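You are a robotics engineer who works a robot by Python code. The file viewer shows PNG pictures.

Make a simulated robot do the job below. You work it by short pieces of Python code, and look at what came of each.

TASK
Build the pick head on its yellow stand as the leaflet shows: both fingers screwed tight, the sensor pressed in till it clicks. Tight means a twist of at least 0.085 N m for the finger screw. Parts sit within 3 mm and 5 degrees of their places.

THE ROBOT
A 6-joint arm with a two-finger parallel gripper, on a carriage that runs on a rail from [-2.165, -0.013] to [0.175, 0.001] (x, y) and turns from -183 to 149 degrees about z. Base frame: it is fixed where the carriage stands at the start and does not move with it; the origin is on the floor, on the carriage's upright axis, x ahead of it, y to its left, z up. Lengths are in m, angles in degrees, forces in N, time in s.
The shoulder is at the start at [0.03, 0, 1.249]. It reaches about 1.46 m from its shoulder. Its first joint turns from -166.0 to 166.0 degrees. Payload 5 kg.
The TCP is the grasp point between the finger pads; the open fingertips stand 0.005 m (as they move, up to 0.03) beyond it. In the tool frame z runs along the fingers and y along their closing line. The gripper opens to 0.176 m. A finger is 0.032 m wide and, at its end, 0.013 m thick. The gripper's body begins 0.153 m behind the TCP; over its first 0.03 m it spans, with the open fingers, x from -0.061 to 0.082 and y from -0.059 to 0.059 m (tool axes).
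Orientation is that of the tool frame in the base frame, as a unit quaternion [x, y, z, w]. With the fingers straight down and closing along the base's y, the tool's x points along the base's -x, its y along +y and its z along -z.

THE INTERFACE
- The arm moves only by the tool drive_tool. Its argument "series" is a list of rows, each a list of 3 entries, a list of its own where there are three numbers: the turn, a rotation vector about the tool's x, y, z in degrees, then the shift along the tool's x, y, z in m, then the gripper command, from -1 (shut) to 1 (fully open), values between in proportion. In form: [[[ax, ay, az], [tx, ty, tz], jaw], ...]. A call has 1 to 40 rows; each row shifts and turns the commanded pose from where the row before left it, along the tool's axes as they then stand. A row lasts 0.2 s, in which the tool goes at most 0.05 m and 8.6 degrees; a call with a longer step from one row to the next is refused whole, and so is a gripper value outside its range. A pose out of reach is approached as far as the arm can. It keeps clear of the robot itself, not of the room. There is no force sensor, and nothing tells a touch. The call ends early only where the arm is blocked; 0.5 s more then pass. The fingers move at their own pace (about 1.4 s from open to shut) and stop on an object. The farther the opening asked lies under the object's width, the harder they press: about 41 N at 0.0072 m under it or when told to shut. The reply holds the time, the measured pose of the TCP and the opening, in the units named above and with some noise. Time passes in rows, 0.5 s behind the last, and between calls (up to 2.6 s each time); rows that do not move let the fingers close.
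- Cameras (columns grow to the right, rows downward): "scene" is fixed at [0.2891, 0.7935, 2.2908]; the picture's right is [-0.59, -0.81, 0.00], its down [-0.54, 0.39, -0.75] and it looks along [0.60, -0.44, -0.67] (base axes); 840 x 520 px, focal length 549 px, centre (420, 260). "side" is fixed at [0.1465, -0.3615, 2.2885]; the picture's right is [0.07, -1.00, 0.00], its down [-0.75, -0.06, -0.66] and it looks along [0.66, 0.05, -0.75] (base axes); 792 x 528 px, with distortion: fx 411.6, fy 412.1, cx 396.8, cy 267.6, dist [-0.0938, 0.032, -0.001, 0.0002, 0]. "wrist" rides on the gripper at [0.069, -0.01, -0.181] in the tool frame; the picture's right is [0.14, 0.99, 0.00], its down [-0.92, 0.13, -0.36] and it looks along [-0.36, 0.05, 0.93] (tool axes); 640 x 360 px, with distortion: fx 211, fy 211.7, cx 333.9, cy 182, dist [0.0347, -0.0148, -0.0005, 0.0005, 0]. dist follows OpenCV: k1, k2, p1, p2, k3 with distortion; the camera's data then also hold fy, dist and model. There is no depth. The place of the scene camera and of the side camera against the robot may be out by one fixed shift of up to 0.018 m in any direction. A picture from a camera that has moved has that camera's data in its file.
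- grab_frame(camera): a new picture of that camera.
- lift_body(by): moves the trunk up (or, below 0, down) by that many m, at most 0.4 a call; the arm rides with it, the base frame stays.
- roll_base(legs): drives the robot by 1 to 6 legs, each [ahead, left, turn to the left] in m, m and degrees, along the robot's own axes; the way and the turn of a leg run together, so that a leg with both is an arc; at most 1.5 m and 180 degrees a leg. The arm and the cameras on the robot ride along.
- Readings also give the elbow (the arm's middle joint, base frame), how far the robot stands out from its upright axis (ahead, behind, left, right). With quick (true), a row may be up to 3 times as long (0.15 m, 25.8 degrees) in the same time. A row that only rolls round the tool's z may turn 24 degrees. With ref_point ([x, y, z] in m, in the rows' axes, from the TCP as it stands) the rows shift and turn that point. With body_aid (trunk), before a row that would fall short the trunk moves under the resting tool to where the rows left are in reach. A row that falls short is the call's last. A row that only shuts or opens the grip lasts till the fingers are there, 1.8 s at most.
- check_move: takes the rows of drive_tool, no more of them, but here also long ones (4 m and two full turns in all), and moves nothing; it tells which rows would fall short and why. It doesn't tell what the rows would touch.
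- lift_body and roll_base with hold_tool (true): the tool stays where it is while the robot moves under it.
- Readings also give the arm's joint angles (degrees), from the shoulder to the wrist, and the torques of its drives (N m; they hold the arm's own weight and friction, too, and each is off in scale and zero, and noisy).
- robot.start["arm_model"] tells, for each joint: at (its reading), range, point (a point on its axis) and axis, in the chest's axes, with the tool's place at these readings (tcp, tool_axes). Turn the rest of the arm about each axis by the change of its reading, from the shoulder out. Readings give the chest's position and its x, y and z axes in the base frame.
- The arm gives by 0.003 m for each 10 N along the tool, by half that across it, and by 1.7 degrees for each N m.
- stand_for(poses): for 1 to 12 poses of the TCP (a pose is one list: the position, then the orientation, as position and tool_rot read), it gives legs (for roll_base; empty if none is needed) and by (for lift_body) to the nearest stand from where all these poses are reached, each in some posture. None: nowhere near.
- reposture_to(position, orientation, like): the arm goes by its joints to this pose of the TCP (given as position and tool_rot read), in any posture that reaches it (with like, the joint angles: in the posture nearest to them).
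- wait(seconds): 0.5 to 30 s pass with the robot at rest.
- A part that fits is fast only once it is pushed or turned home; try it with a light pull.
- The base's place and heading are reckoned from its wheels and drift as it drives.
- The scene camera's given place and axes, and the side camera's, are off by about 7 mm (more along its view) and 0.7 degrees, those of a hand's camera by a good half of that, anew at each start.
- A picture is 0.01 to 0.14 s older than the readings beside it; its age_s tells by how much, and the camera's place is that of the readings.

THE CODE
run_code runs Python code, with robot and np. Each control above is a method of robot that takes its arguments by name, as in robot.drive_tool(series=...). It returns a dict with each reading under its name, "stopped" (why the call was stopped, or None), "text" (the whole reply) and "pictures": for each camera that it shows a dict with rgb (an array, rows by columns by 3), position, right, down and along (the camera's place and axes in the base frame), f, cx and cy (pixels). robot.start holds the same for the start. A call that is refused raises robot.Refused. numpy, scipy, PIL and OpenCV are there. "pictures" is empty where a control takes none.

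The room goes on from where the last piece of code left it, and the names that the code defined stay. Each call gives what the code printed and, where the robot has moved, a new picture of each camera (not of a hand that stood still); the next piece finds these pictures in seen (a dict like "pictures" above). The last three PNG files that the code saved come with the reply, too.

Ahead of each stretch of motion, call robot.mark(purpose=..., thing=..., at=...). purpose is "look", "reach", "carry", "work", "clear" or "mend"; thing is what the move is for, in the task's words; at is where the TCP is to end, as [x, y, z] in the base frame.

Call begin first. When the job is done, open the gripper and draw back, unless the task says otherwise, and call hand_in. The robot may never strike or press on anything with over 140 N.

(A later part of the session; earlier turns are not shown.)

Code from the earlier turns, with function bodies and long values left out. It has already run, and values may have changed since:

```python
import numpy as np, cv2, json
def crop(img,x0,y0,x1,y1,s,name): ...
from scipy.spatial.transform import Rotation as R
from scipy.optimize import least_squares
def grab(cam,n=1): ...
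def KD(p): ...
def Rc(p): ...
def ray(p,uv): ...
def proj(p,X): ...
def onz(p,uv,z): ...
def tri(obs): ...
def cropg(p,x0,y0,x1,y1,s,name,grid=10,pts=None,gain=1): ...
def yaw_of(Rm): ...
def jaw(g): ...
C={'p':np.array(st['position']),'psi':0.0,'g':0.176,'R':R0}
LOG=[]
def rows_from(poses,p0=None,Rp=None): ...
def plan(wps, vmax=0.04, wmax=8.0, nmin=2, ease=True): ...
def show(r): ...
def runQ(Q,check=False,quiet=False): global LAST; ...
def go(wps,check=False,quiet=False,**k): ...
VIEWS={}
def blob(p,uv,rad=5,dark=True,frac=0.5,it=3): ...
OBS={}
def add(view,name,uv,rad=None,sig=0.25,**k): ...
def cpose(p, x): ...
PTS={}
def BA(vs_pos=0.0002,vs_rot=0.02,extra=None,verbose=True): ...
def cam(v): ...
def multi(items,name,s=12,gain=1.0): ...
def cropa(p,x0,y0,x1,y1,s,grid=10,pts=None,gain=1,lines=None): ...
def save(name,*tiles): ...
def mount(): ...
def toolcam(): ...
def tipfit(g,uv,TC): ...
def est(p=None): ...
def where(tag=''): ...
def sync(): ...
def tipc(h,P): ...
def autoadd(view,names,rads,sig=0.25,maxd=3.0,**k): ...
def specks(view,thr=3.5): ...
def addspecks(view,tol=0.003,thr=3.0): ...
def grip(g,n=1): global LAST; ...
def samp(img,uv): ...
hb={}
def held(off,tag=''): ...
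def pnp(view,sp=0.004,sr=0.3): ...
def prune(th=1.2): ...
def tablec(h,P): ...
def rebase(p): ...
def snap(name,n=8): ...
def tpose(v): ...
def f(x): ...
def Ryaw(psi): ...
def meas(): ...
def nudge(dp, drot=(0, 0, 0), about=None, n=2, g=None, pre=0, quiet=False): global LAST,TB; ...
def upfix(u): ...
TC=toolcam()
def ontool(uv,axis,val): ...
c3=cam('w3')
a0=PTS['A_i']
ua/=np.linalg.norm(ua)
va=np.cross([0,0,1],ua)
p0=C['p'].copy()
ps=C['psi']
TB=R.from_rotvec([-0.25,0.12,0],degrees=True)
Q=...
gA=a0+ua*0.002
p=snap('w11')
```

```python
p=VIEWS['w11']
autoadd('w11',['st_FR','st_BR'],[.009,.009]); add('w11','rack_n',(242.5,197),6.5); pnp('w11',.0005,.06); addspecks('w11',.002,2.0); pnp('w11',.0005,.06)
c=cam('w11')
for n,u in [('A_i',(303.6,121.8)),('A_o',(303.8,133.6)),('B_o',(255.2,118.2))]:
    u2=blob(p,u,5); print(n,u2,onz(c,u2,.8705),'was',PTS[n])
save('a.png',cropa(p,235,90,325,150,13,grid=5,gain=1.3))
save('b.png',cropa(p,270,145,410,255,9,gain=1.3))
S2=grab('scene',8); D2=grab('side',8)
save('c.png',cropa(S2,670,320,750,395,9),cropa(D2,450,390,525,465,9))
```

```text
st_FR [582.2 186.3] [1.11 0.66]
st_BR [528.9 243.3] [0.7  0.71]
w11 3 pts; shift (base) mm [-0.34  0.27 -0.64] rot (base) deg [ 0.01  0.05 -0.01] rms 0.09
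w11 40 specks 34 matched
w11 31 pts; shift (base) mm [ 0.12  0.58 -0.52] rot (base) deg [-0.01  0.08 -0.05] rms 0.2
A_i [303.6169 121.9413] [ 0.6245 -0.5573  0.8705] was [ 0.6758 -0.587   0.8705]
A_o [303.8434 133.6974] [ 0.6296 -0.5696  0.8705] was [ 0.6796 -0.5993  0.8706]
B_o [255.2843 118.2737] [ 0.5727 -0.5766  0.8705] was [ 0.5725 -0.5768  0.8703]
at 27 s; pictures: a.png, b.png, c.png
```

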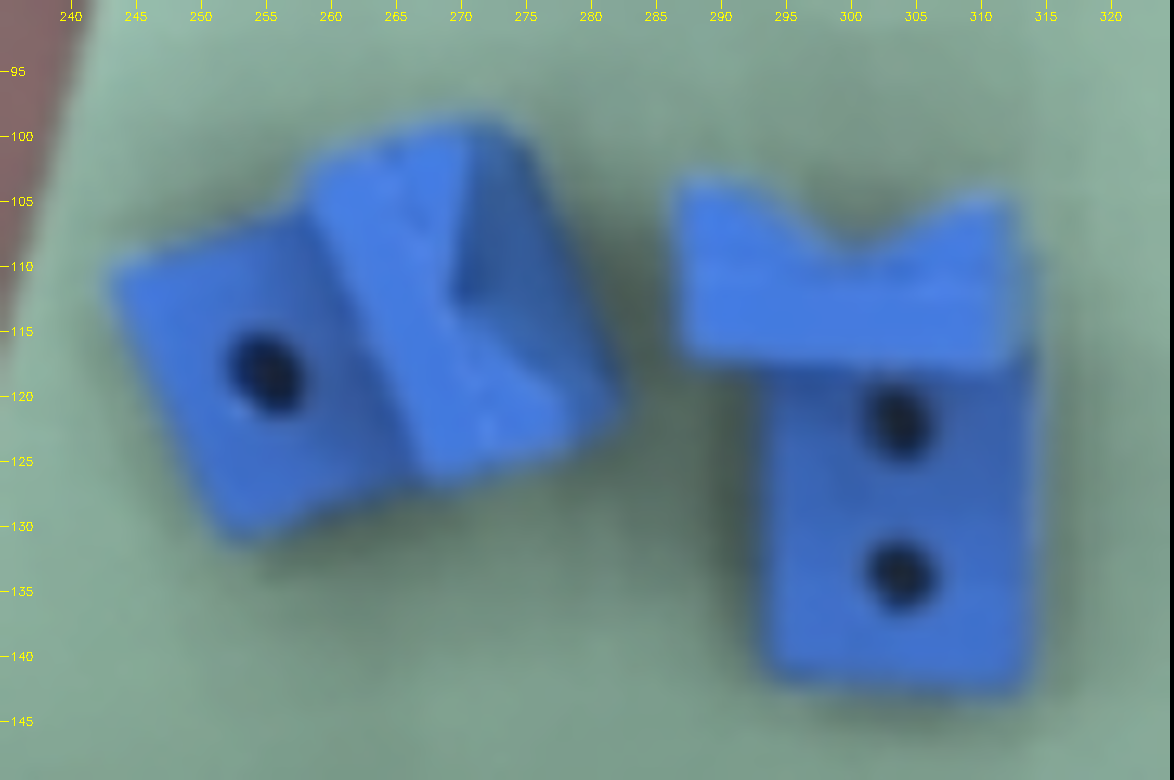

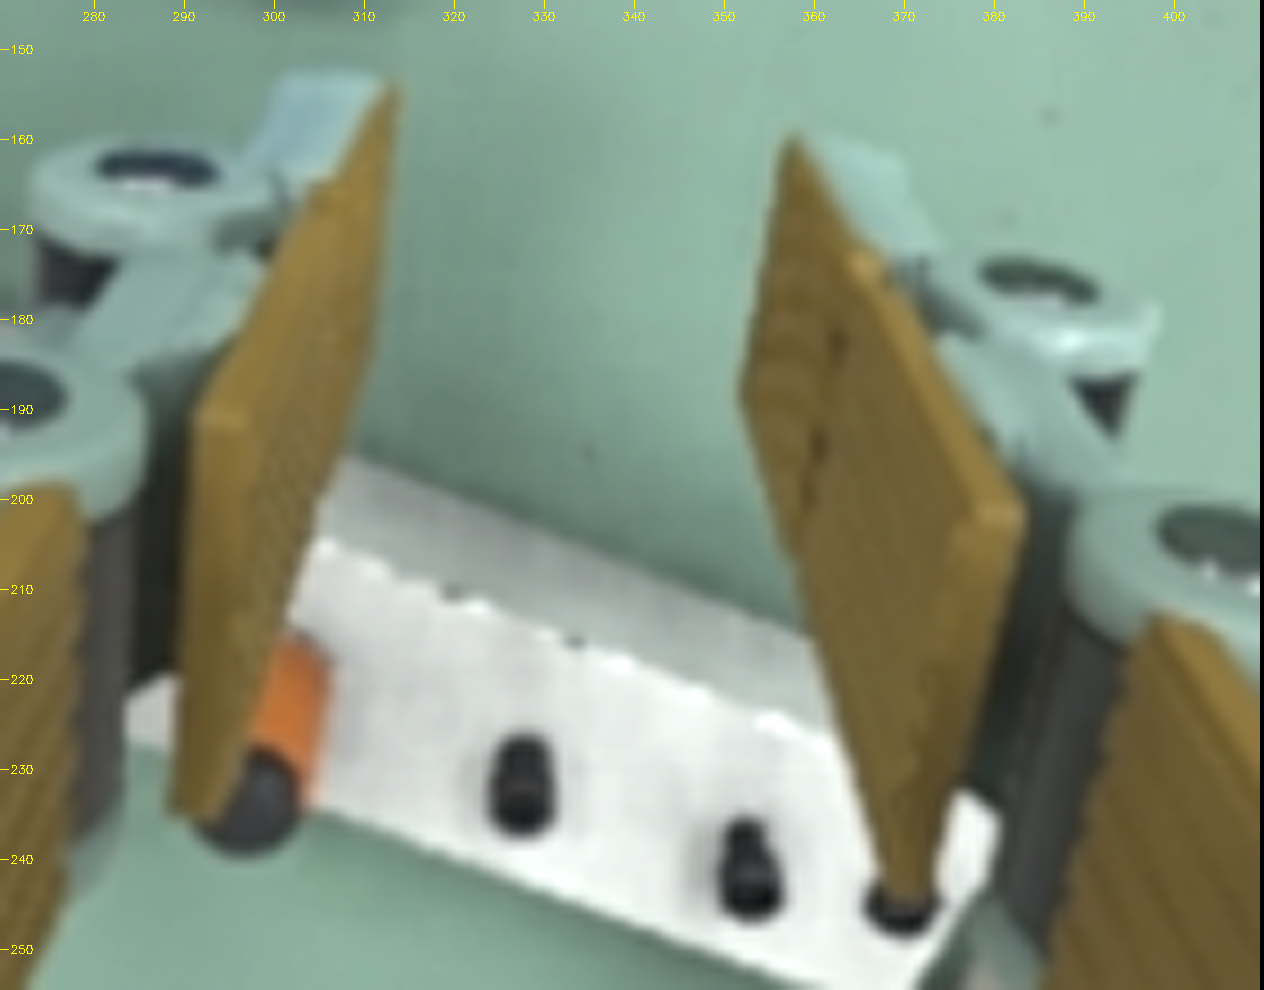

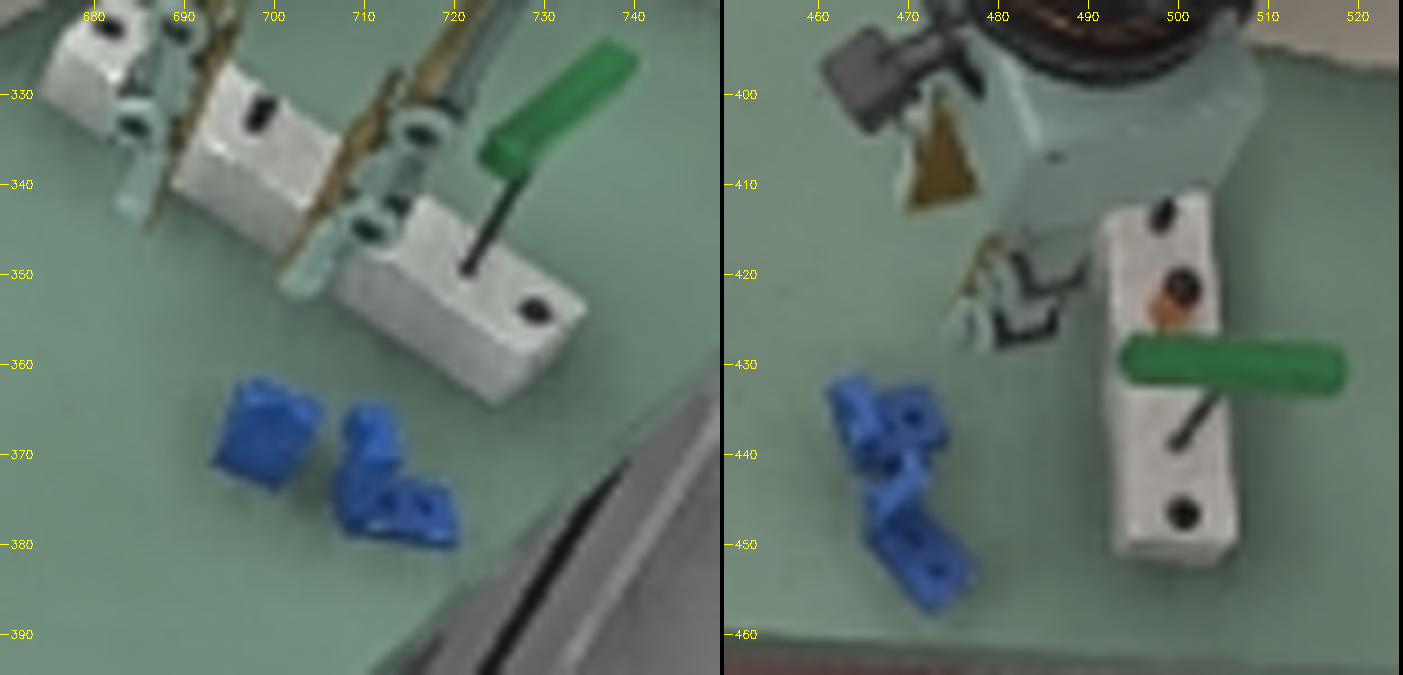

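```python
for k in list(OBS):
    if k[1] in('A_i','A_o') and k[0] in('w11',): del OBS[k]
def fmodel(m):
    w,ue,ub,uv_,h,t=m
    return dict(i=(0,0,t),o=(-.013,0,t),eL=(ue,w,t),eR=(ue,-w,t),bL=(ub,w,h),bR=(ub,-w,h),vL=(uv_,w,h),vR=(uv_,-w,h))
FO={'A0':[('w3',dict(o=OBS[('w3','A_o')][0],eR=(433.5,4.8),eL=(464,4.8),bR=(447.3,42.3),bL=(483.6,42.3),vR=(444.5,63.5),vL=(479.7,63.5))),('w2',dict(o=OBS[('w2','A_o')][0],i=OBS[('w2','A_i')][0],bR=(412.4,78),bL=(435.6,77.8))),('w1',dict(o=OBS[('w1','A_o')][0],i=OBS[('w1','A_i')][0])),('w5',dict(bL=(58.5,222.3),vL=(52.3,213.8),bR=(75,219)))],
 'A':[('w11',dict(i=(303.62,121.94),o=(303.84,133.7),eL=(293.3,141.8),eR=(313.6,143),bL=(287,117.2),bR=(311.7,118.2),vL=(286.3,103),vR=(311.7,104.6)))],
 'B':[('w11',dict(o=(255.28,118.27),eL=(242.8,110.3),eR=(251.7,131.8),bL=(257.3,103),bR=(266.8,127.5),vL=(270.8,98.8),vR=(278,124))),('w1',dict(o=OBS[('w1','B_o')][0],i=OBS[('w1','B_i')][0],bR=(322.6,135.5),bL=(339,137))),('w3',dict(bR=(557.5,91.5),bL=(561,122),vR=(540,98),vL=(542.5,129.5),eR=(555.5,74.5)))]}
def f(x,pr=False):
    M=fmodel(x[:6]); res=[]
    for k,(n,obs) in enumerate(FO.items()):
        px,py,a=x[6+3*k:9+3*k]; Rz=R.from_euler('z',a)
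        for v,d in obs:
            e=proj(cam(v),np.array([px,py,.863])+Rz.apply([M[q] for q in d]))-np.array(list(d.values()))
            if pr: print(n,v,dict(zip(d,np.round(e,1).tolist())))
            res.append((e*np.array([2.5 if q in 'io' else 1 for q in d])[:,None]).ravel())
    return np.concatenate(res)
s=least_squares(f,[.0115,-.023,.008,.0205,.043,.0075,.6758,-.587,1.87,.6245,-.5573,1.96,.583,-.5686,.66],x_scale=1e-3,loss='soft_l1'); f(s.x,True)
FM=s.x[:6]; print(FM*1e3); FA=s.x[9:12]; FB=s.x[12:15]; print(FA[:2],np.degrees(FA[2]),FB[:2],np.degrees(FB[2]))
TIPS2={0.0422:[(313.8,153.8),(310.6,184.5),(357.3,159),(351.6,189)]}
tipfit(0.0422,np.array(TIPS2[0.0422]),TC)
def rect(c,a,u0,u1,v0,v1):
    return np.array(c[:2])+R.from_euler('z',a).apply([(u0,v0,0),(u1,v0,0),(u1,v1,0),(u0,v1,0)])[:,:2]
def rdist(A,B):
    t=np.linspace(0,1,60)[:,None]; e=lambda P:np.vstack([P[i]*(1-t)+P[(i+1)%4]*t for i in range(4)])
    return np.linalg.norm(e(A)[:,None]-e(B)[None],axis=2).min()
RA=rect(FA,FA[2],FM[1],FM[3],-FM[0],FM[0]); RB=rect(FB,FB[2],FM[1],FM[3],-FM[0],FM[0]); print('A-B',rdist(RA,RB))
for uc in (2,0,-2): print(uc,rdist(RA,rect(FB,FB[2],uc*1e-3-.016,uc*1e-3+.016,-.032,-.011)),rdist(np.array([[.611,-.628],[.626,-.628],[.626,-.708],[.611,-.708]]),rect(FB,FB[2],uc*1e-3-.02,uc*1e-3+.02,-.055,.055)))
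```

```text
A0 w3 {'o': [-0.0, 0.0], 'eR': [-0.5, 0.1], 'eL': [0.4, 0.1], 'bR': [0.6, -0.3], 'bL': [0.5, -0.4], 'vR': [-0.5, -0.0], 'vL': [-0.6, -0.2]}
A0 w2 {'o': [0.0, -0.1], 'i': [-0.2, 0.1], 'bR': [0.7, 0.1], 'bL': [0.2, -0.0]}
A0 w1 {'o': [0.0, 0.0], 'i': [-0.1, 0.0]}
A0 w5 {'bL': [-0.6, -0.4], 'vL': [-0.1, -0.2], 'bR': [-0.5, 0.5]}
A w11 {'i': [0.1, 0.2], 'o': [-0.1, -0.1], 'eL': [0.4, -0.2], 'eR': [0.1, -0.3], 'bL': [0.1, -0.4], 'bR': [-0.4, -0.1], 'vL': [0.4, 0.3], 'vR': [-0.3, 0.2]}
B w11 {'o': [-0.0, 0.0], 'eL': [-0.4, 0.0], 'eR': [-0.1, -0.7], 'bL': [0.1, -0.7], 'bR': [0.8, -0.6], 'vL': [-1.4, -0.5], 'vR': [1.0, -0.8]}
B w1 {'o': [-0.1, 0.2], 'i': [-0.1, -0.3], 'bR': [-0.1, -0.3], 'bL': [0.2, -0.0]}
B w3 {'bR': [0.3, -1.3], 'bL': [-1.0, -0.3], 'vR': [-0.4, 0.1], 'vL': [0.0, -0.7], 'eR': [0.5, -0.0]}
[ 11.9237 -23.0734   7.8061  20.1221  43.3007   7.8131]
[ 0.6246 -0.5574] 111.54549208747194 [ 0.5825 -0.568 ] 41.42608033494573
0.0422 [ 1.13 -0.15 19.25 15.95] [-0.  -0.2  0.1 -0.2 -0.2  0.2  0.1  0.3]
A-B 0.008169216723621803
2 0.0033515046396236977 0.008821628347952588
0 0.005229538780498402 0.008820931360937312
-2 0.007104596302310996 0.008819795550584326
at 27 s; pictures: none, as the robot has not moved
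```

```python
def fpt(F,u,v=0): return np.array(F[:2])+R.from_euler('z',F[2]).apply([u,v,0])[:2]
gB=fpt(FB,-.001); print(gB)
robot.mark(purpose='reach',thing='first finger',at=[float(gB[0]),float(gB[1]),0.89])
r=go([((0.635,-0.556,0.968),-25,0.04),((gB[0]+.004,gB[1]+.004,0.962),36,0.038),((gB[0],gB[1],0.938),41.4,0.038)])
p=snap('w12')
cropg(p,0,0,640,360,2,'a.png',grid=20)
save('b.png',cropa(p,280,115,400,215,10,gain=1.3))
```

```text
[ 0.5818 -0.5687]
t 30.5 pos [ 0.5795 -0.5664  0.9363] dev mm [-2.3  2.3 -1.7] yaw 41.22 (cmd 41.40) tilt [0.13 0.3 ] gap 0.0383 stop None
   q [56.2, 43.0, 0.0, 116.3, 0.6, 20.9, -97.9] tau [-0.56, -58.97, 1.71, -4.83, -0.36, 1.02, -0.09]
w12 camera data - reading mm [ 1.3 -0.2 -0.3]
at 31 s; pictures: scene, wrist, side, a.png, b.png
```

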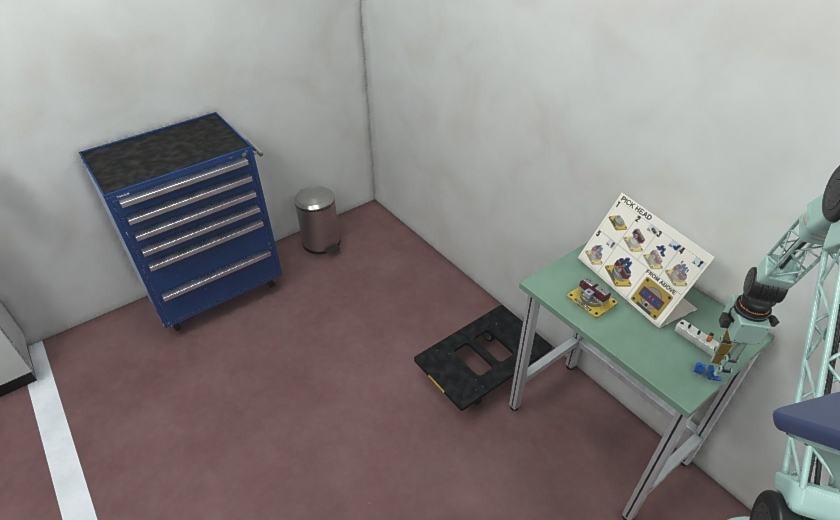

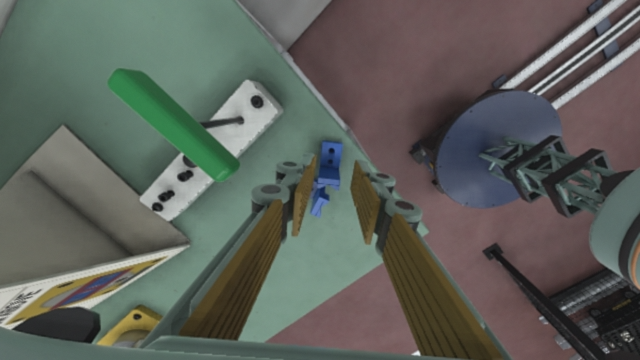

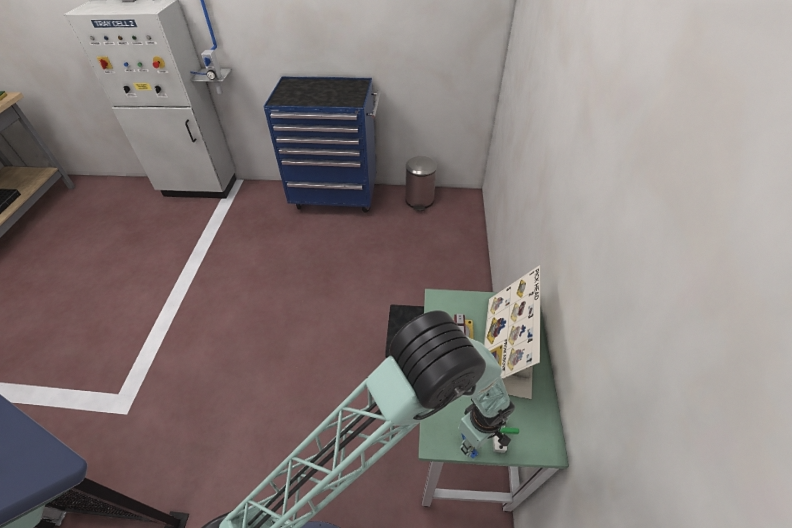

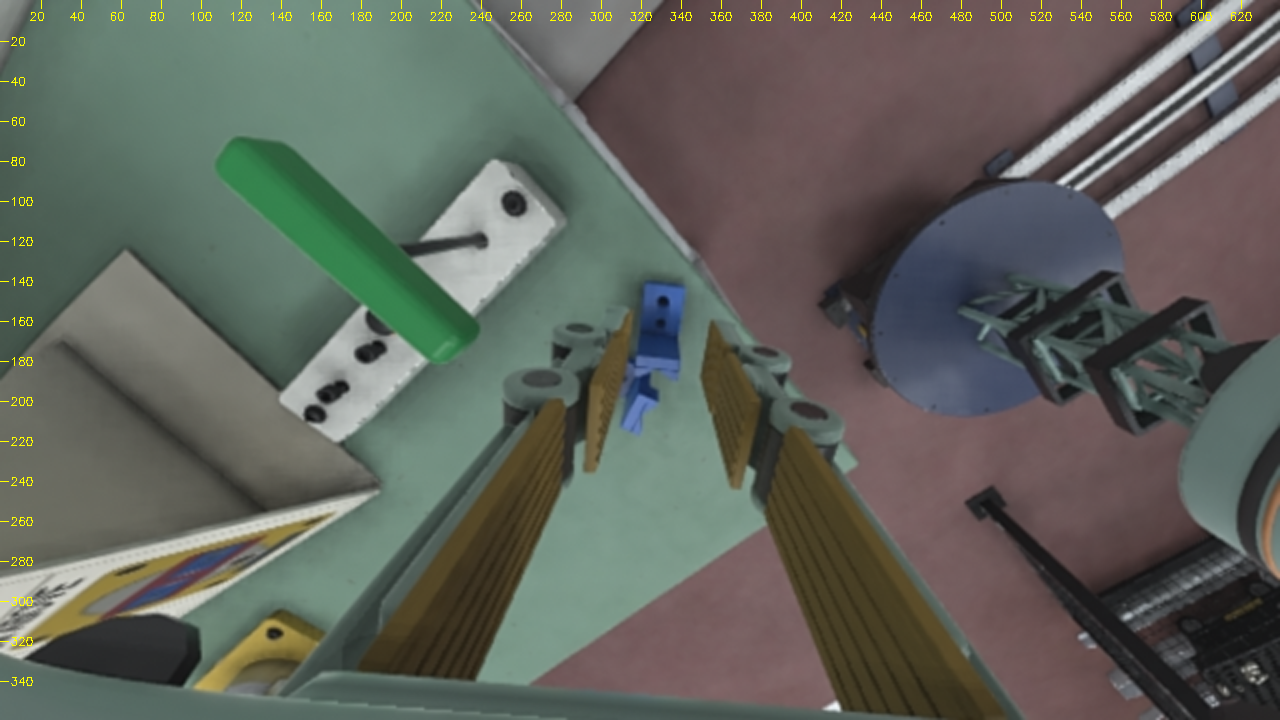

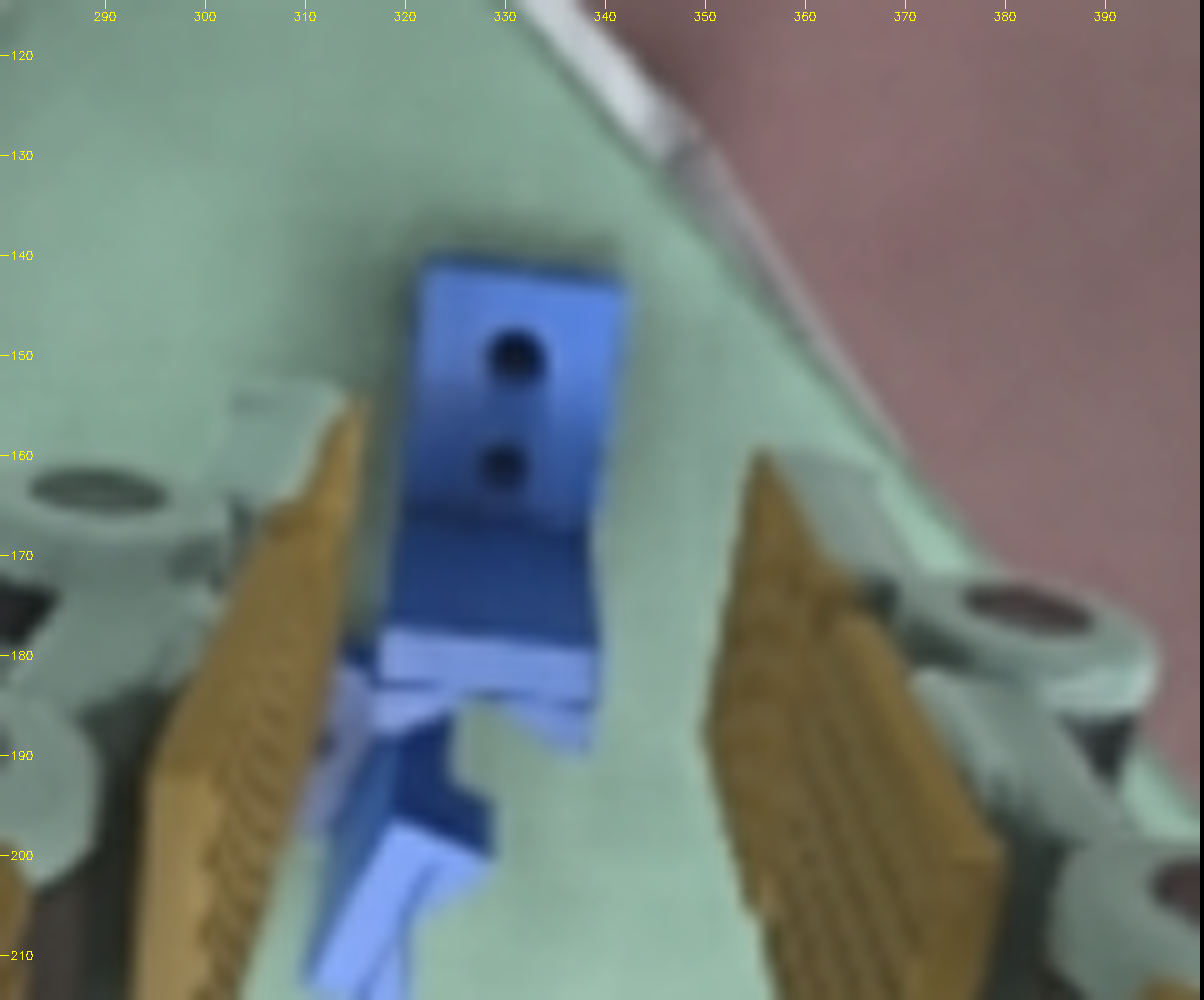

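```python
def fitT(entries):
    def f(x):
        Rx=R.from_rotvec(x[3:]); res=[]
        for c,r in entries:
            res.append((Rx.apply(c['p']-C['p'])+C['p']+x[:3]-r['position'])/.0007)
            res.append(((Rx*c['R']).inv()*R.from_quat(r['tool_rot'])).as_rotvec()/np.radians(.2))
        return np.concatenate(res)
    s=least_squares(f,np.zeros(6),x_scale=1e-3); print('T',np.round(s.x[:3]*1e3,2),np.round(np.degrees(s.x[3:]),2)); print(np.round(s.fun.reshape(-1,6)*[.7,.7,.7,.2,.2,.2],2)); return s.x
for i,(c,r) in enumerate(LOG): print(i,r['t'],np.round((np.array(r['position'])-c['p'])*1e3,1),np.round((R.from_quat(r['tool_rot'])*c['R'].inv()).as_rotvec(degrees=True),2))
x=fitT([LOG[i] for i in (2,4,5,6,9,10,11)])
p=VIEWS['w12']; add('w12','rack_n',(256.5,101),9); add('w12','rack_f',(157,206.3),7); add('w12','st_BR',(136.7,316.3),5.5); pnp('w12',.0005,.06); addspecks('w12',.002,2.0); pnp('w12',.0005,.06)
c=cam('w12'); o_=onz(c,blob(p,(331.2,150),5),.8708); i_=onz(c,blob(p,(329.9,161.1),4.5),.8708); print(o_,i_,np.degrees(np.arctan2(*(i_-o_)[1::-1])))
FO['B'].append(('w12',dict(o=blob(p,(331.2,150),5),i=blob(p,(329.9,161.1),4.5),eR=(321.7,141),eL=(342.3,143),bR=(317.6,177.3),bL=(339.4,179.5))))
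s=least_squares(f,s.x,x_scale=1e-3,loss='soft_l1'); FM=s.x[:6]; FA=s.x[9:12]; FB=s.x[12:15]; print(FM*1e3,FB[:2],np.degrees(FB[2]))
```

```text
0 4.4 [ 0.2 -2.   0.1] [ 0.24  0.33 -0.27]
1 7.4 [ 0.1 -2.3  0. ] [-0.26  0.22  0.04]
2 9.1 [-0.5  0.6 -1.1] [ 0.34 -0.14 -0.18]
3 9.8 [-0.8  0.8 -0.9] [ 0.34 -0.14 -0.18]
4 16.3 [-1.2  0.2 -0.5] [ 0.16 -0.49 -0.  ]
5 18.4 [-1.7 -0.1 -1.1] [ 0.32 -0.16 -0.23]
6 19.2 [-1.2 -0.   0.1] [ 0.72  0.05 -0.48]
7 20.9 [-1.2  0.3  1.2] [ 0.32 -0.03 -0.15]
8 21.4 [-1.1  0.4  5.2] [ 0.32 -0.03 -0.15]
9 23.9 [-0.5 -0.   1. ] [ 0.09 -0.45 -0.15]
10 26.7 [-1.4  1.7  0.9] [ 0.34 -0.19 -0.37]
11 30.5 [-2.3  2.3 -1.7] [ 0.55 -0.25 -0.18]
T [-1.42  1.88 -1.36] [ 0.3  -0.15 -0.23]
[[-0.35  0.91  0.72 -0.01 -0.04 -0.05]
 [ 0.14 -0.23  0.87 -0.33 -0.14 -0.23]
 [ 0.41  0.11  1.15 -0.01  0.02 -0.01]
 [-0.06  0.04 -0.03  0.21  0.42  0.24]
 [-0.89 -0.19 -0.95 -0.29 -0.22 -0.08]
 [-0.09 -0.25 -2.1  -0.04  0.03  0.13]
 [ 0.85 -0.4   0.34 -0.12 -0.23 -0.05]]
w12 3 pts; shift (base) mm [-0.3  -0.25 -0.13] rot (base) deg [-0.02  0.03 -0.02] rms 0.17
w12 5 specks 3 matched
w12 4 pts; shift (base) mm [-0.3  -0.23 -0.12] rot (base) deg [-0.01  0.03 -0.02] rms 0.15
[ 0.5733 -0.5769  0.8708] [ 0.583  -0.5683  0.8708] 41.445830145323
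[ 11.897  -23.0971   7.8671  20.1451  43.4826   7.8952] [ 0.5827 -0.5681] 41.60690315401603
at 31 s; pictures: none, as the robot has not moved
```

```python
def applyT(x):
    global TB
    Rx=R.from_rotvec(x[3:]); C['p']=C['p']+x[:3]; C['R']=Rx*C['R']; C['psi']+=np.degrees(x[5]); TB=R.identity(); LOG.append(None)
applyT(np.r_[-.0018,.0021,-.001,x[3:]])
gB=fpt(FB,-.001)
r=go([((gB[0],gB[1],0.925),41.5,0.038),((gB[0],gB[1],0.8905),41.5,0.038)],vmax=0.016)
p=snap('w13')
c=cam('w13'); M=fmodel(FM)
def fproj(c,F,keys='io',z=.863): return proj(c,np.array([F[0],F[1],z])+R.from_euler('z',F[2]).apply([M[k] for k in keys]))
save('b.png',cropa(p,280,125,400,225,10,gain=1.3,pts=fproj(c,FB,list(M))))
```

```text
t 32.0 pos [ 0.5821 -0.5693  0.8893] dev mm [ 0.1 -0.6 -1.2] yaw 41.58 (cmd 41.50) tilt [-0.21 -0.08] gap 0.0383 stop None
   q [56.0, 47.0, 0.0, 115.9, -1.0, 17.1, -96.5] tau [-0.67, -59.19, 1.66, -3.31, -0.32, 1.03, -0.04]
w13 camera data - reading mm [-1.2  0.8  0.4]
at 32 s; pictures: scene, wrist, side, b.png
```

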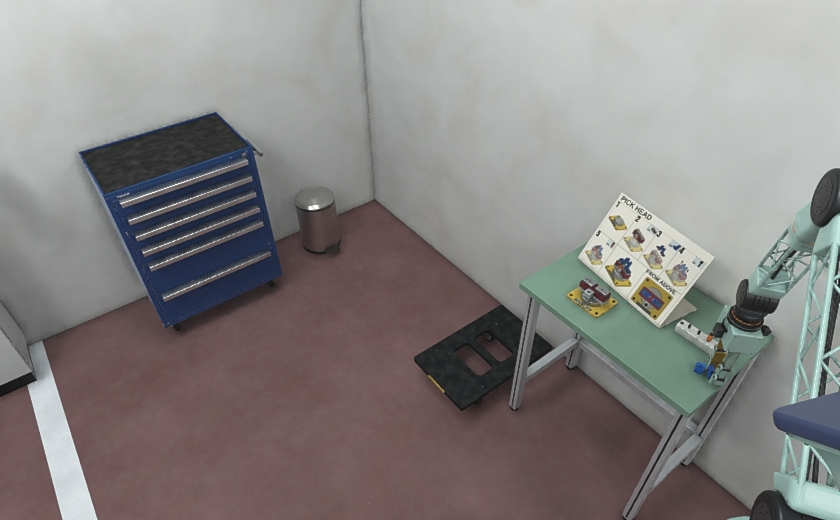

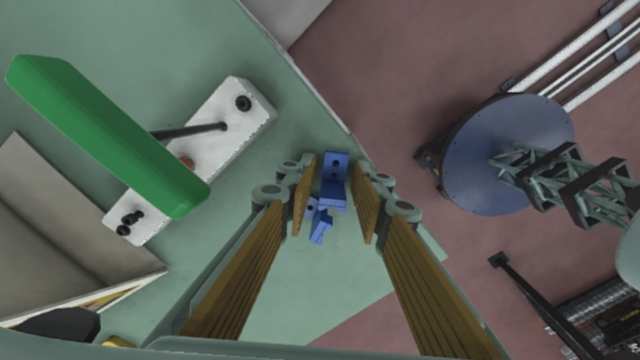

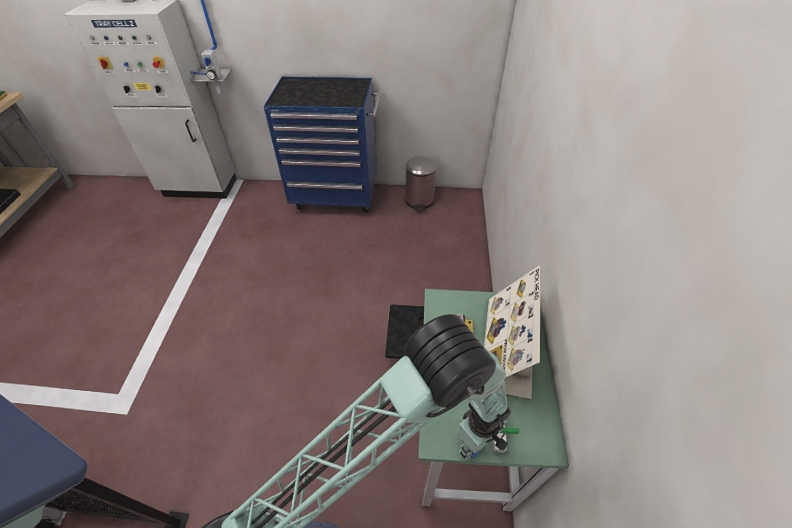

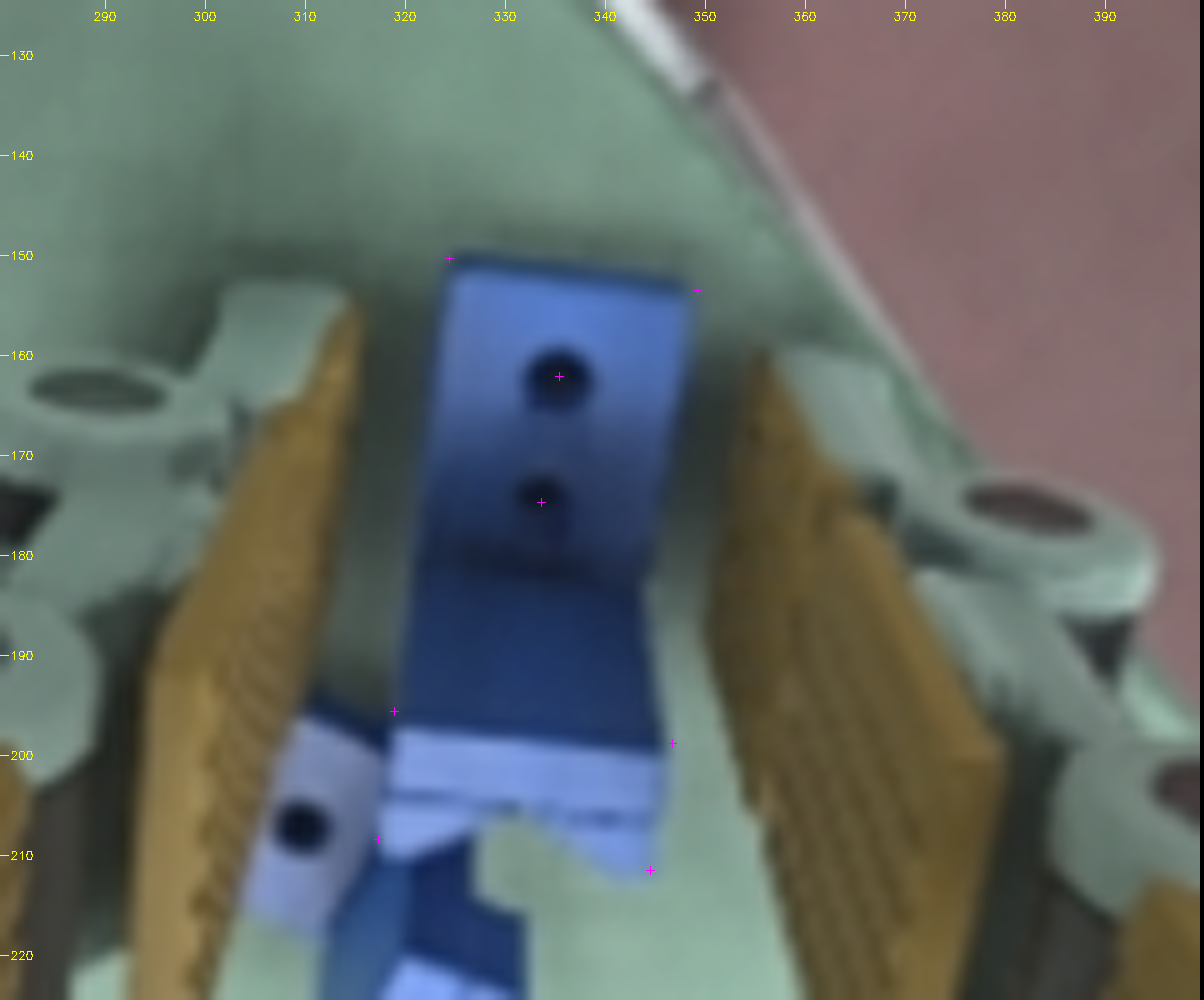

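```python
r=grip(0.010)
p=snap('w14')
save('b.png',cropa(p,300,135,380,225,12,gain=1.5,grid=5,pts=fproj(cam('w14'),FB,list(M))))
```

```text
t 32.7 pos [ 0.582  -0.5692  0.8894] dev mm [ 0.  -0.5 -1.1] yaw 41.58 (cmd 41.50) tilt [-0.21 -0.08] gap 0.024 stop None
   q [56.0, 47.0, 0.0, 115.9, -1.0, 17.1, -96.5] tau [0.31, -59.05, 1.66, -4.86, -0.5, 1.02, -0.14]
w14 camera data - reading mm [-1.1  0.8  0.3]
at 33 s; pictures: scene, wrist, side, b.png
```

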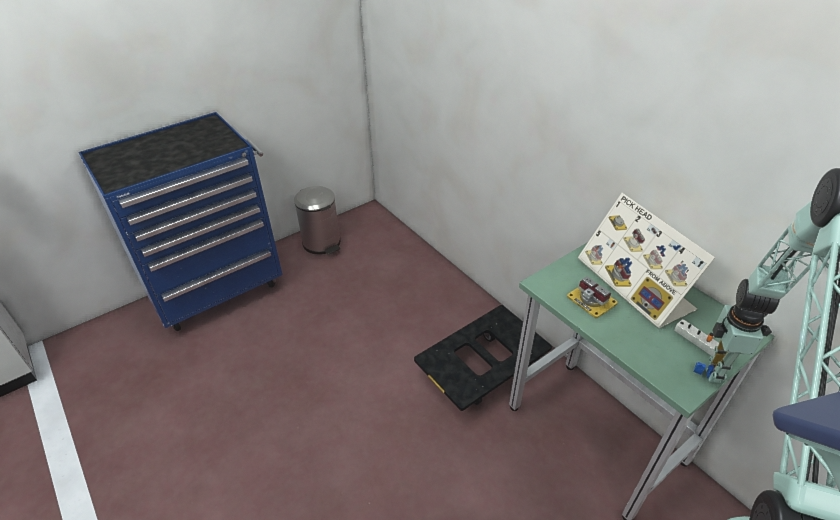

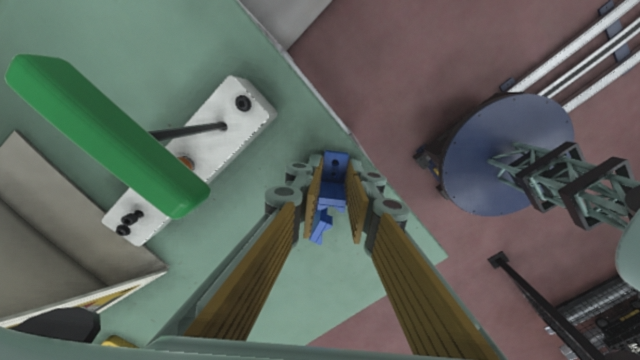

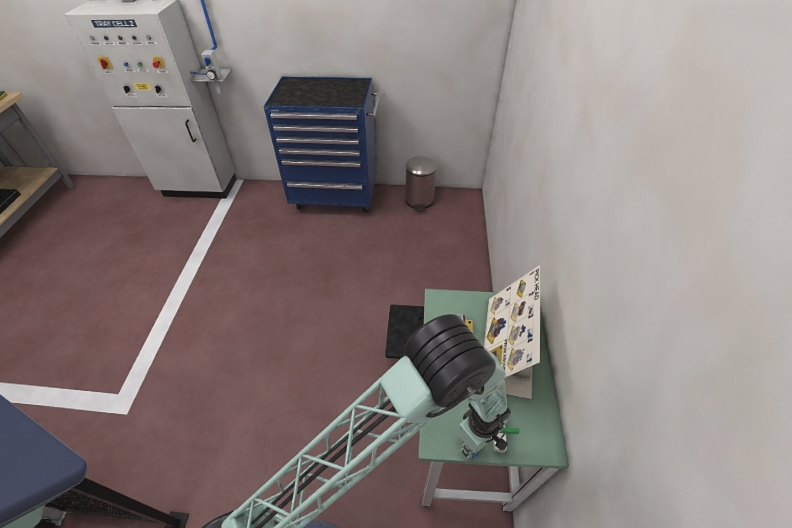

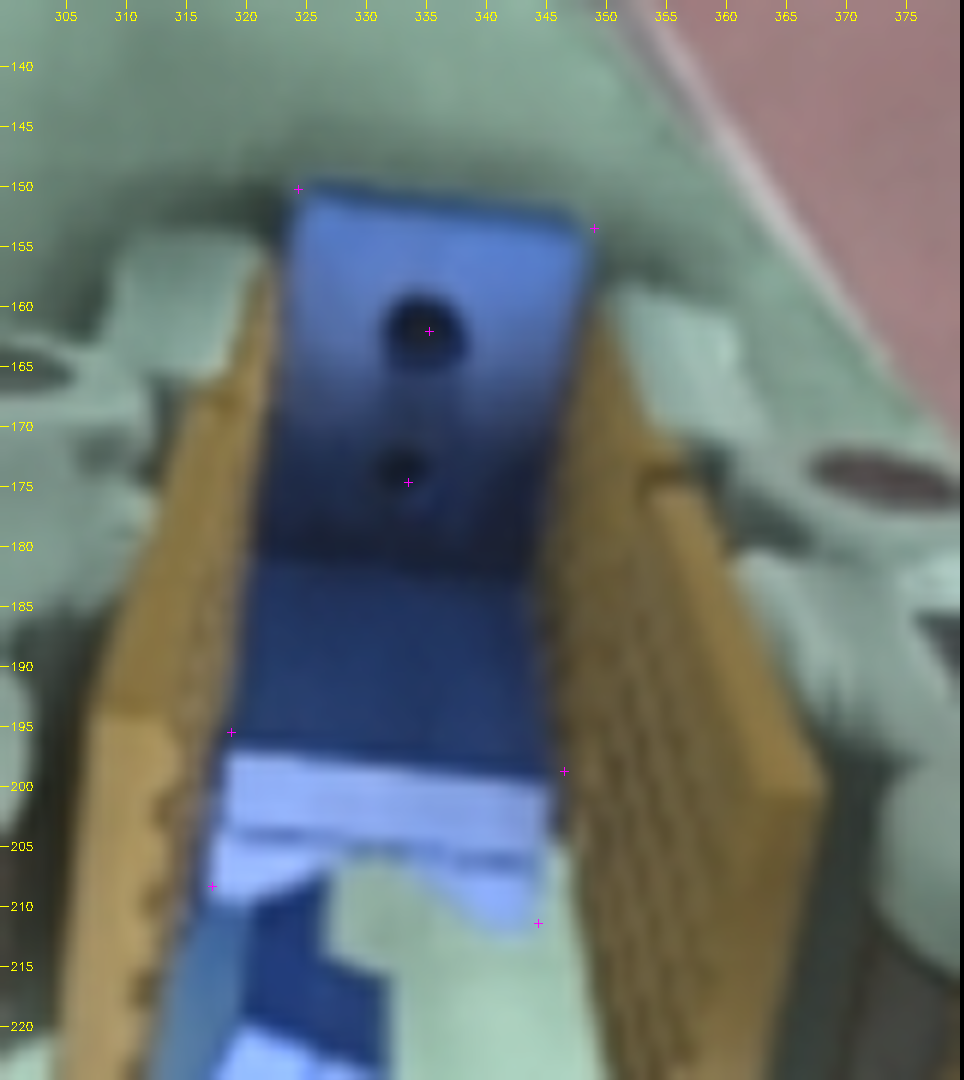

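```python
add('w14','rack_n',(243,103),10); add('w14','rack_f',(123.5,230.5),8); pnp('w14',.0005,.06)
p14,R14=tpose('w14'); o14=blob(p,(335,162.2),6); Ho=R14.inv().apply(onz(cam('w14'),o14,.8709)-p14); print(o14,'outer hole top in tool',Ho,'up',R14.inv().apply([0,0,1]))
bx=PTS['hF']-PTS['hN']; bx/=np.linalg.norm(bx); BYAW=np.degrees(np.arctan2(bx[1],bx[0])); print(BYAW)
psi=BYAW; tgt=PTS['hN']+[0,0,.0079]-Ryaw(psi).apply(Ho); print(tgt)
robot.mark(purpose='carry',thing='first finger',at=[float(v) for v in tgt])
p0=C['p'].copy()
r=go([(p0+[0,0.001,0.03],41.5,.01),(p0+[0.002,0.012,0.07],38,.01),((0.66,-0.535,0.995),25,.01),((0.985,-0.533,1.0),psi,.01),(tgt+[0,0,.028],psi,.01),(tgt+[0,0,.014],psi,.01)],vmax=0.035)
p=snap('w15')
cropg(p,0,0,640,360,2,'a.png',grid=20)
save('b.png',cropa(p,280,115,400,235,9,gain=1.3))
```

```text
moved w14 rack_f [123.5 230.5] [123.0403 228.9017]
w14 2 pts; shift (base) mm [-0.74 -0.45  0.96] rot (base) deg [-0.02 -0.01  0.05] rms 0.4
[334.7804 162.8128] outer hole top in tool [ 0.0106 -0.      0.0195] up [ 0.0046  0.0017 -1.    ]
0.6917914295555301
[ 1.0086 -0.5333  0.9655]
t 36.7 pos [ 1.0097 -0.5352  0.9781] dev mm [ 1.1 -1.9 -1.4] yaw 0.69 (cmd 0.69) tilt [ 0.23 -0.11] gap 0.024 stop None
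   q [33.4, 57.1, 0.0, 70.6, 0.0, 52.0, -34.2] tau [1.01, -74.94, 1.19, -13.8, -0.44, 0.94, 0.17]
w15 camera data - reading mm [-1.1  2.4  1.9]
at 37 s; pictures: scene, wrist, side, a.png, b.png
```

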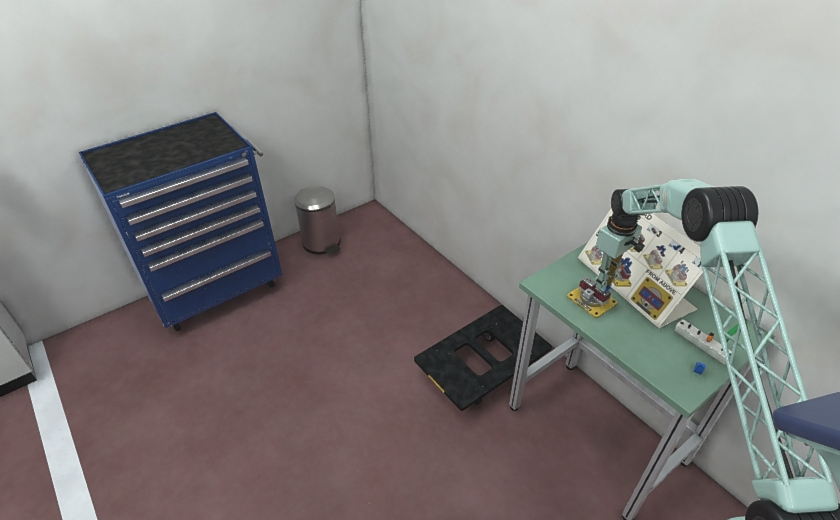

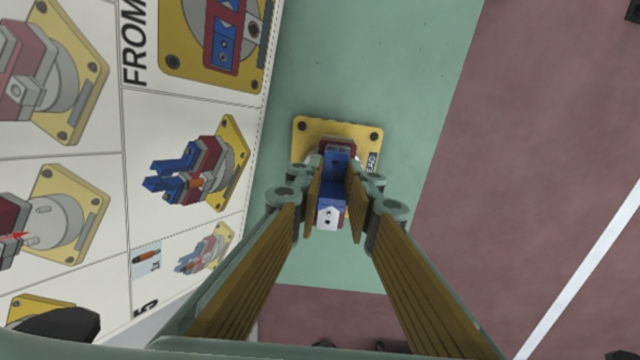

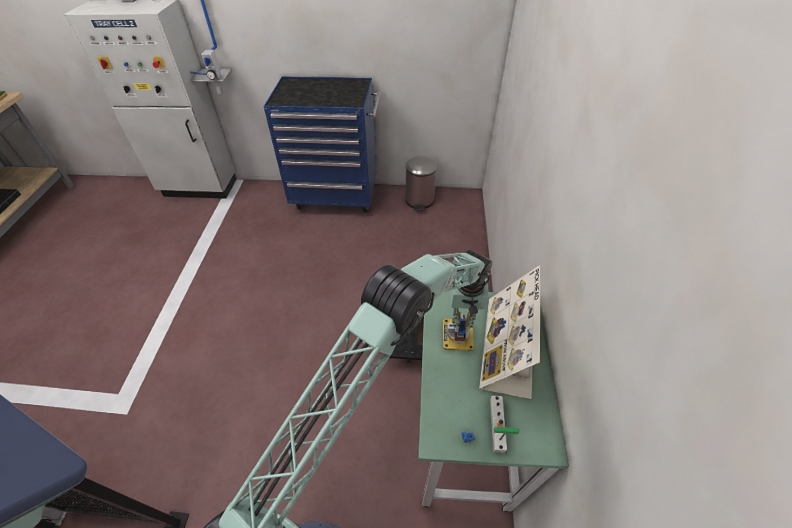

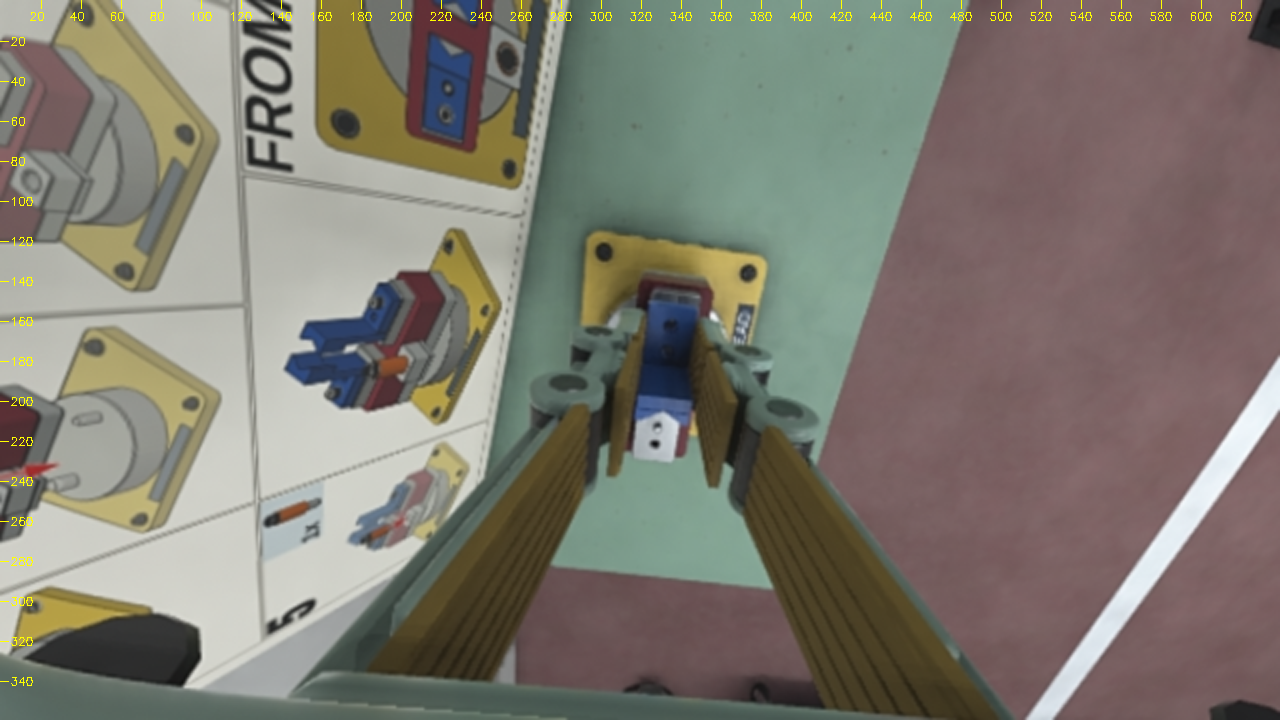

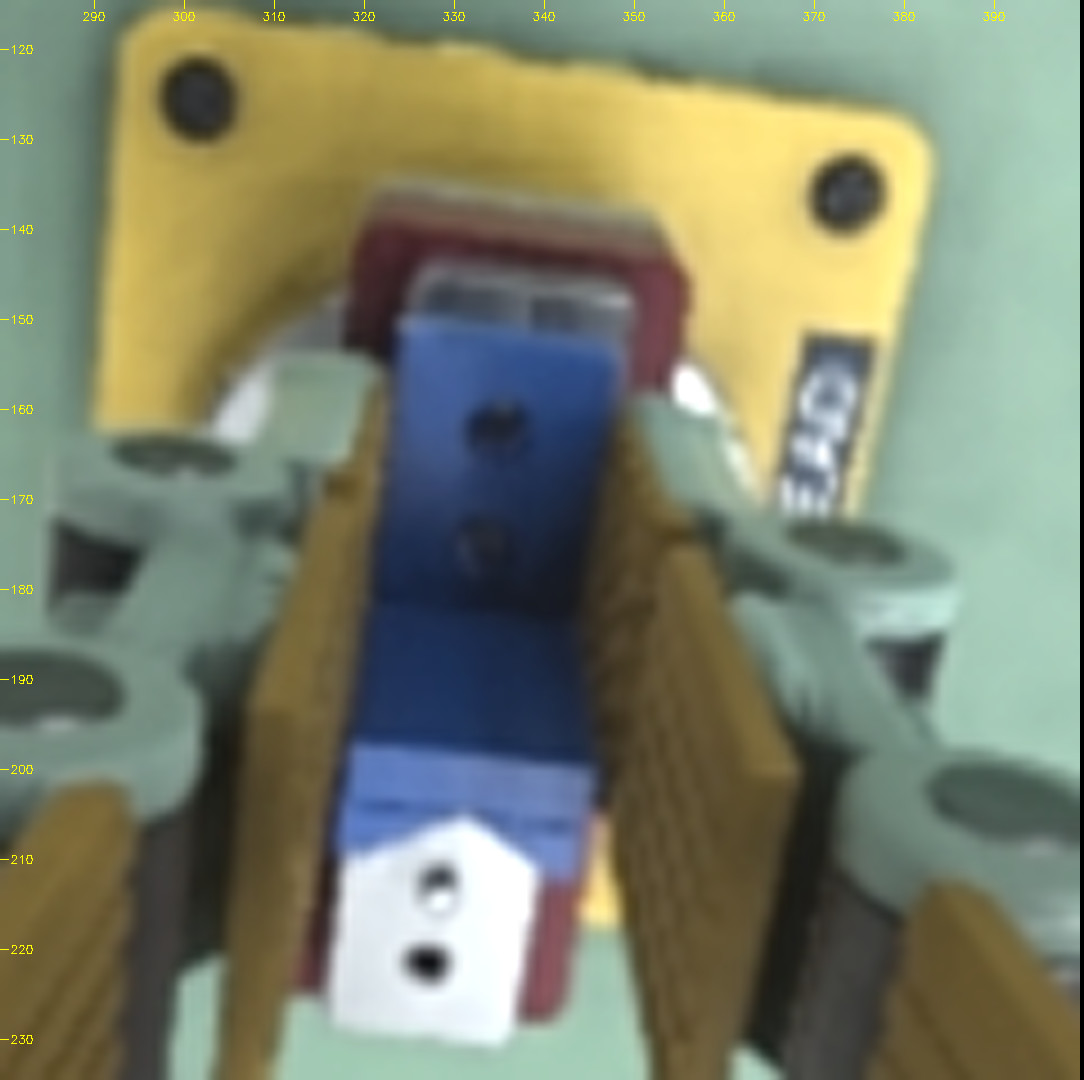

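```python
del OBS[('w14','rack_f')]
add('w15','st_BR',(301.6,125.6),7); add('w15','st_FR',(373.6,136.1),7); add('w15','hF',(327,221.5),4.5); pnp('w15',.0005,.06); addspecks('w15',.002,2.0); pnp('w15',.0005,.06)
for v in ('w9',):
    OBS[(v,'hN')]=(hb[v][0],.25); OBS[(v,'hF')]=(hb[v][1],.25); OBS[(v,'hS')]=(hb[v][2],.3)
prune(1.0)
def tablec(h,P):
    z=np.array([X[2] for n,X in P.items() if n[0]=='s' and n[1].isdigit()])
    ex=[(P['hN'][2]-P['hF'][2])/.0002,(np.linalg.norm(P['hN']-P['hF'])-.08)/.0001,(P['hN'][2]-P['hS'][2]-.0116)/.0005]
    return np.r_[tipc(h,P),(z-z.mean())/.0003,ex]
import time; t0=time.time()
BA(extra=tablec,vs_pos=.0005,vs_rot=.06,verbose=False); print(time.time()-t0)
TC=toolcam(); print(TC['position'])
for n in ['hN','hF','hS','st_BR','st_FR','st_FL','st_BL','rack_n','rack_f']: print(n,PTS[n])
ZT=np.mean([X[2] for n,X in PTS.items() if n[0]=='s' and n[1].isdigit()]); print('table',ZT)
p14,R14=tpose('w14'); Ho=R14.inv().apply(onz(cam('w14'),o14,ZT+.0079)-p14); print(Ho)
p15,R15=tpose('w15'); Hi=Ho+[-.013,0,.0079]
bx=PTS['hF']-PTS['hN']; bx/=np.linalg.norm(bx); BYAW=np.degrees(np.arctan2(bx[1],bx[0])); print(BYAW,yaw_of(R15))
pinN=PTS['hN']+bx*.013; pinF=PTS['hF']-bx*.013
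print('hole - pin mm',(p15+R15.apply(Hi)-pinN)*1e3,'up',np.degrees((R15*R14.inv()).apply([0,0,1])[:2]))
print('far pin predicted',proj(cam('w15'),pinF),proj(cam('w15'),pinF+[0,0,.005]))
```

```text
w15 3 pts; shift (base) mm [-0.3   0.18  0.01] rot (base) deg [0.01 0.02 0.  ] rms 0.06
w15 20 specks 17 matched
w15 17 pts; shift (base) mm [-0.41  0.16  0.18] rot (base) deg [0.01 0.03 0.02] rms 0.09
drop w10 s39 1.2
cost 73.7 hand mm [ 0.03 -0.9   0.78] +- [0.25 0.28 0.21] deg [-0.09  0.36  0.38] +- [0.05 0.04 0.06]
D rms 0.07 [-4.66  5.83 -4.37] [-0.078 -0.184 -0.039] []
S rms 0.10 [ -4.26   1.82 -15.47] [0.362 0.432 0.81 ] []
w0 rms 0.05 [ 0.28  0.11 -0.38] [-0.009  0.044 -0.125] []
w1 rms 0.19 [-0.11  0.05  0.4 ] [0.011 0.013 0.046] [('pinF', [-1.0, 0.2])]
w10 rms 0.14 [-0.41 -0.06  0.81] [-0.015  0.018 -0.053] []
w11 rms 0.15 [ 0.2  -0.52  0.25] [ 0.024 -0.037  0.027] []
w12 rms 0.13 [-0.03 -0.14 -0.04] [0.013 0.017 0.044] []
w14 rms 0.07 [-0.23 -0.49 -0.27] [ 0.022 -0.014  0.004] []
w15 rms 0.09 [ 0.36 -0.11 -0.44] [ 0.004  0.024 -0.01 ] []
w2 rms 0.12 [ 0.17 -0.1  -0.1 ] [ 0.008 -0.007 -0.006] []
w3 rms 0.15 [-0.43  0.5  -0.21] [-0.025 -0.004 -0.004] []
w5 rms 0.11 [-0.17  0.24 -0.13] [-0.017  0.007 -0.023] []
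w6 rms 0.11 [ 0.05 -0.26 -0.23] [ 0.016  0.037 -0.018] []
w7 rms 0.12 [ 0.46 -0.2   0.32] [-0.003 -0.057 -0.   ] []
w8 rms 0.09 [ 0.11  0.24 -0.13] [-0.011  0.005  0.01 ] []
w9 rms 0.05 [ 0.06  0.4  -0.23] [-0.009  0.001 -0.009] []
341.08361053466797
[ 0.0678 -0.0101 -0.1794]
hN [ 0.9981 -0.533   0.9384]
hF [ 1.0781 -0.5321  0.9384]
hS [ 1.0378 -0.4973  0.9268]
st_BR [ 0.9799 -0.5806  0.874 ]
st_FR [ 0.9796 -0.4848  0.8739]
st_FL [ 1.0954 -0.4842  0.874 ]
st_BL [ 1.0956 -0.5796  0.8743]
rack_n [ 0.5919 -0.6646  0.8942]
rack_f [ 0.7637 -0.6636  0.8943]
table 0.8632119262211957
[ 0.0111 -0.      0.0184]
0.5990908807870009 0.7617713162073807
hole - pin mm [ 0.1781 -1.9998 13.7666] up [-0.3607  0.2   ]
far pin predicted [328.4568 212.0372] [328.3787 214.1929]
at 37 s; pictures: none, as the robot has not moved
```

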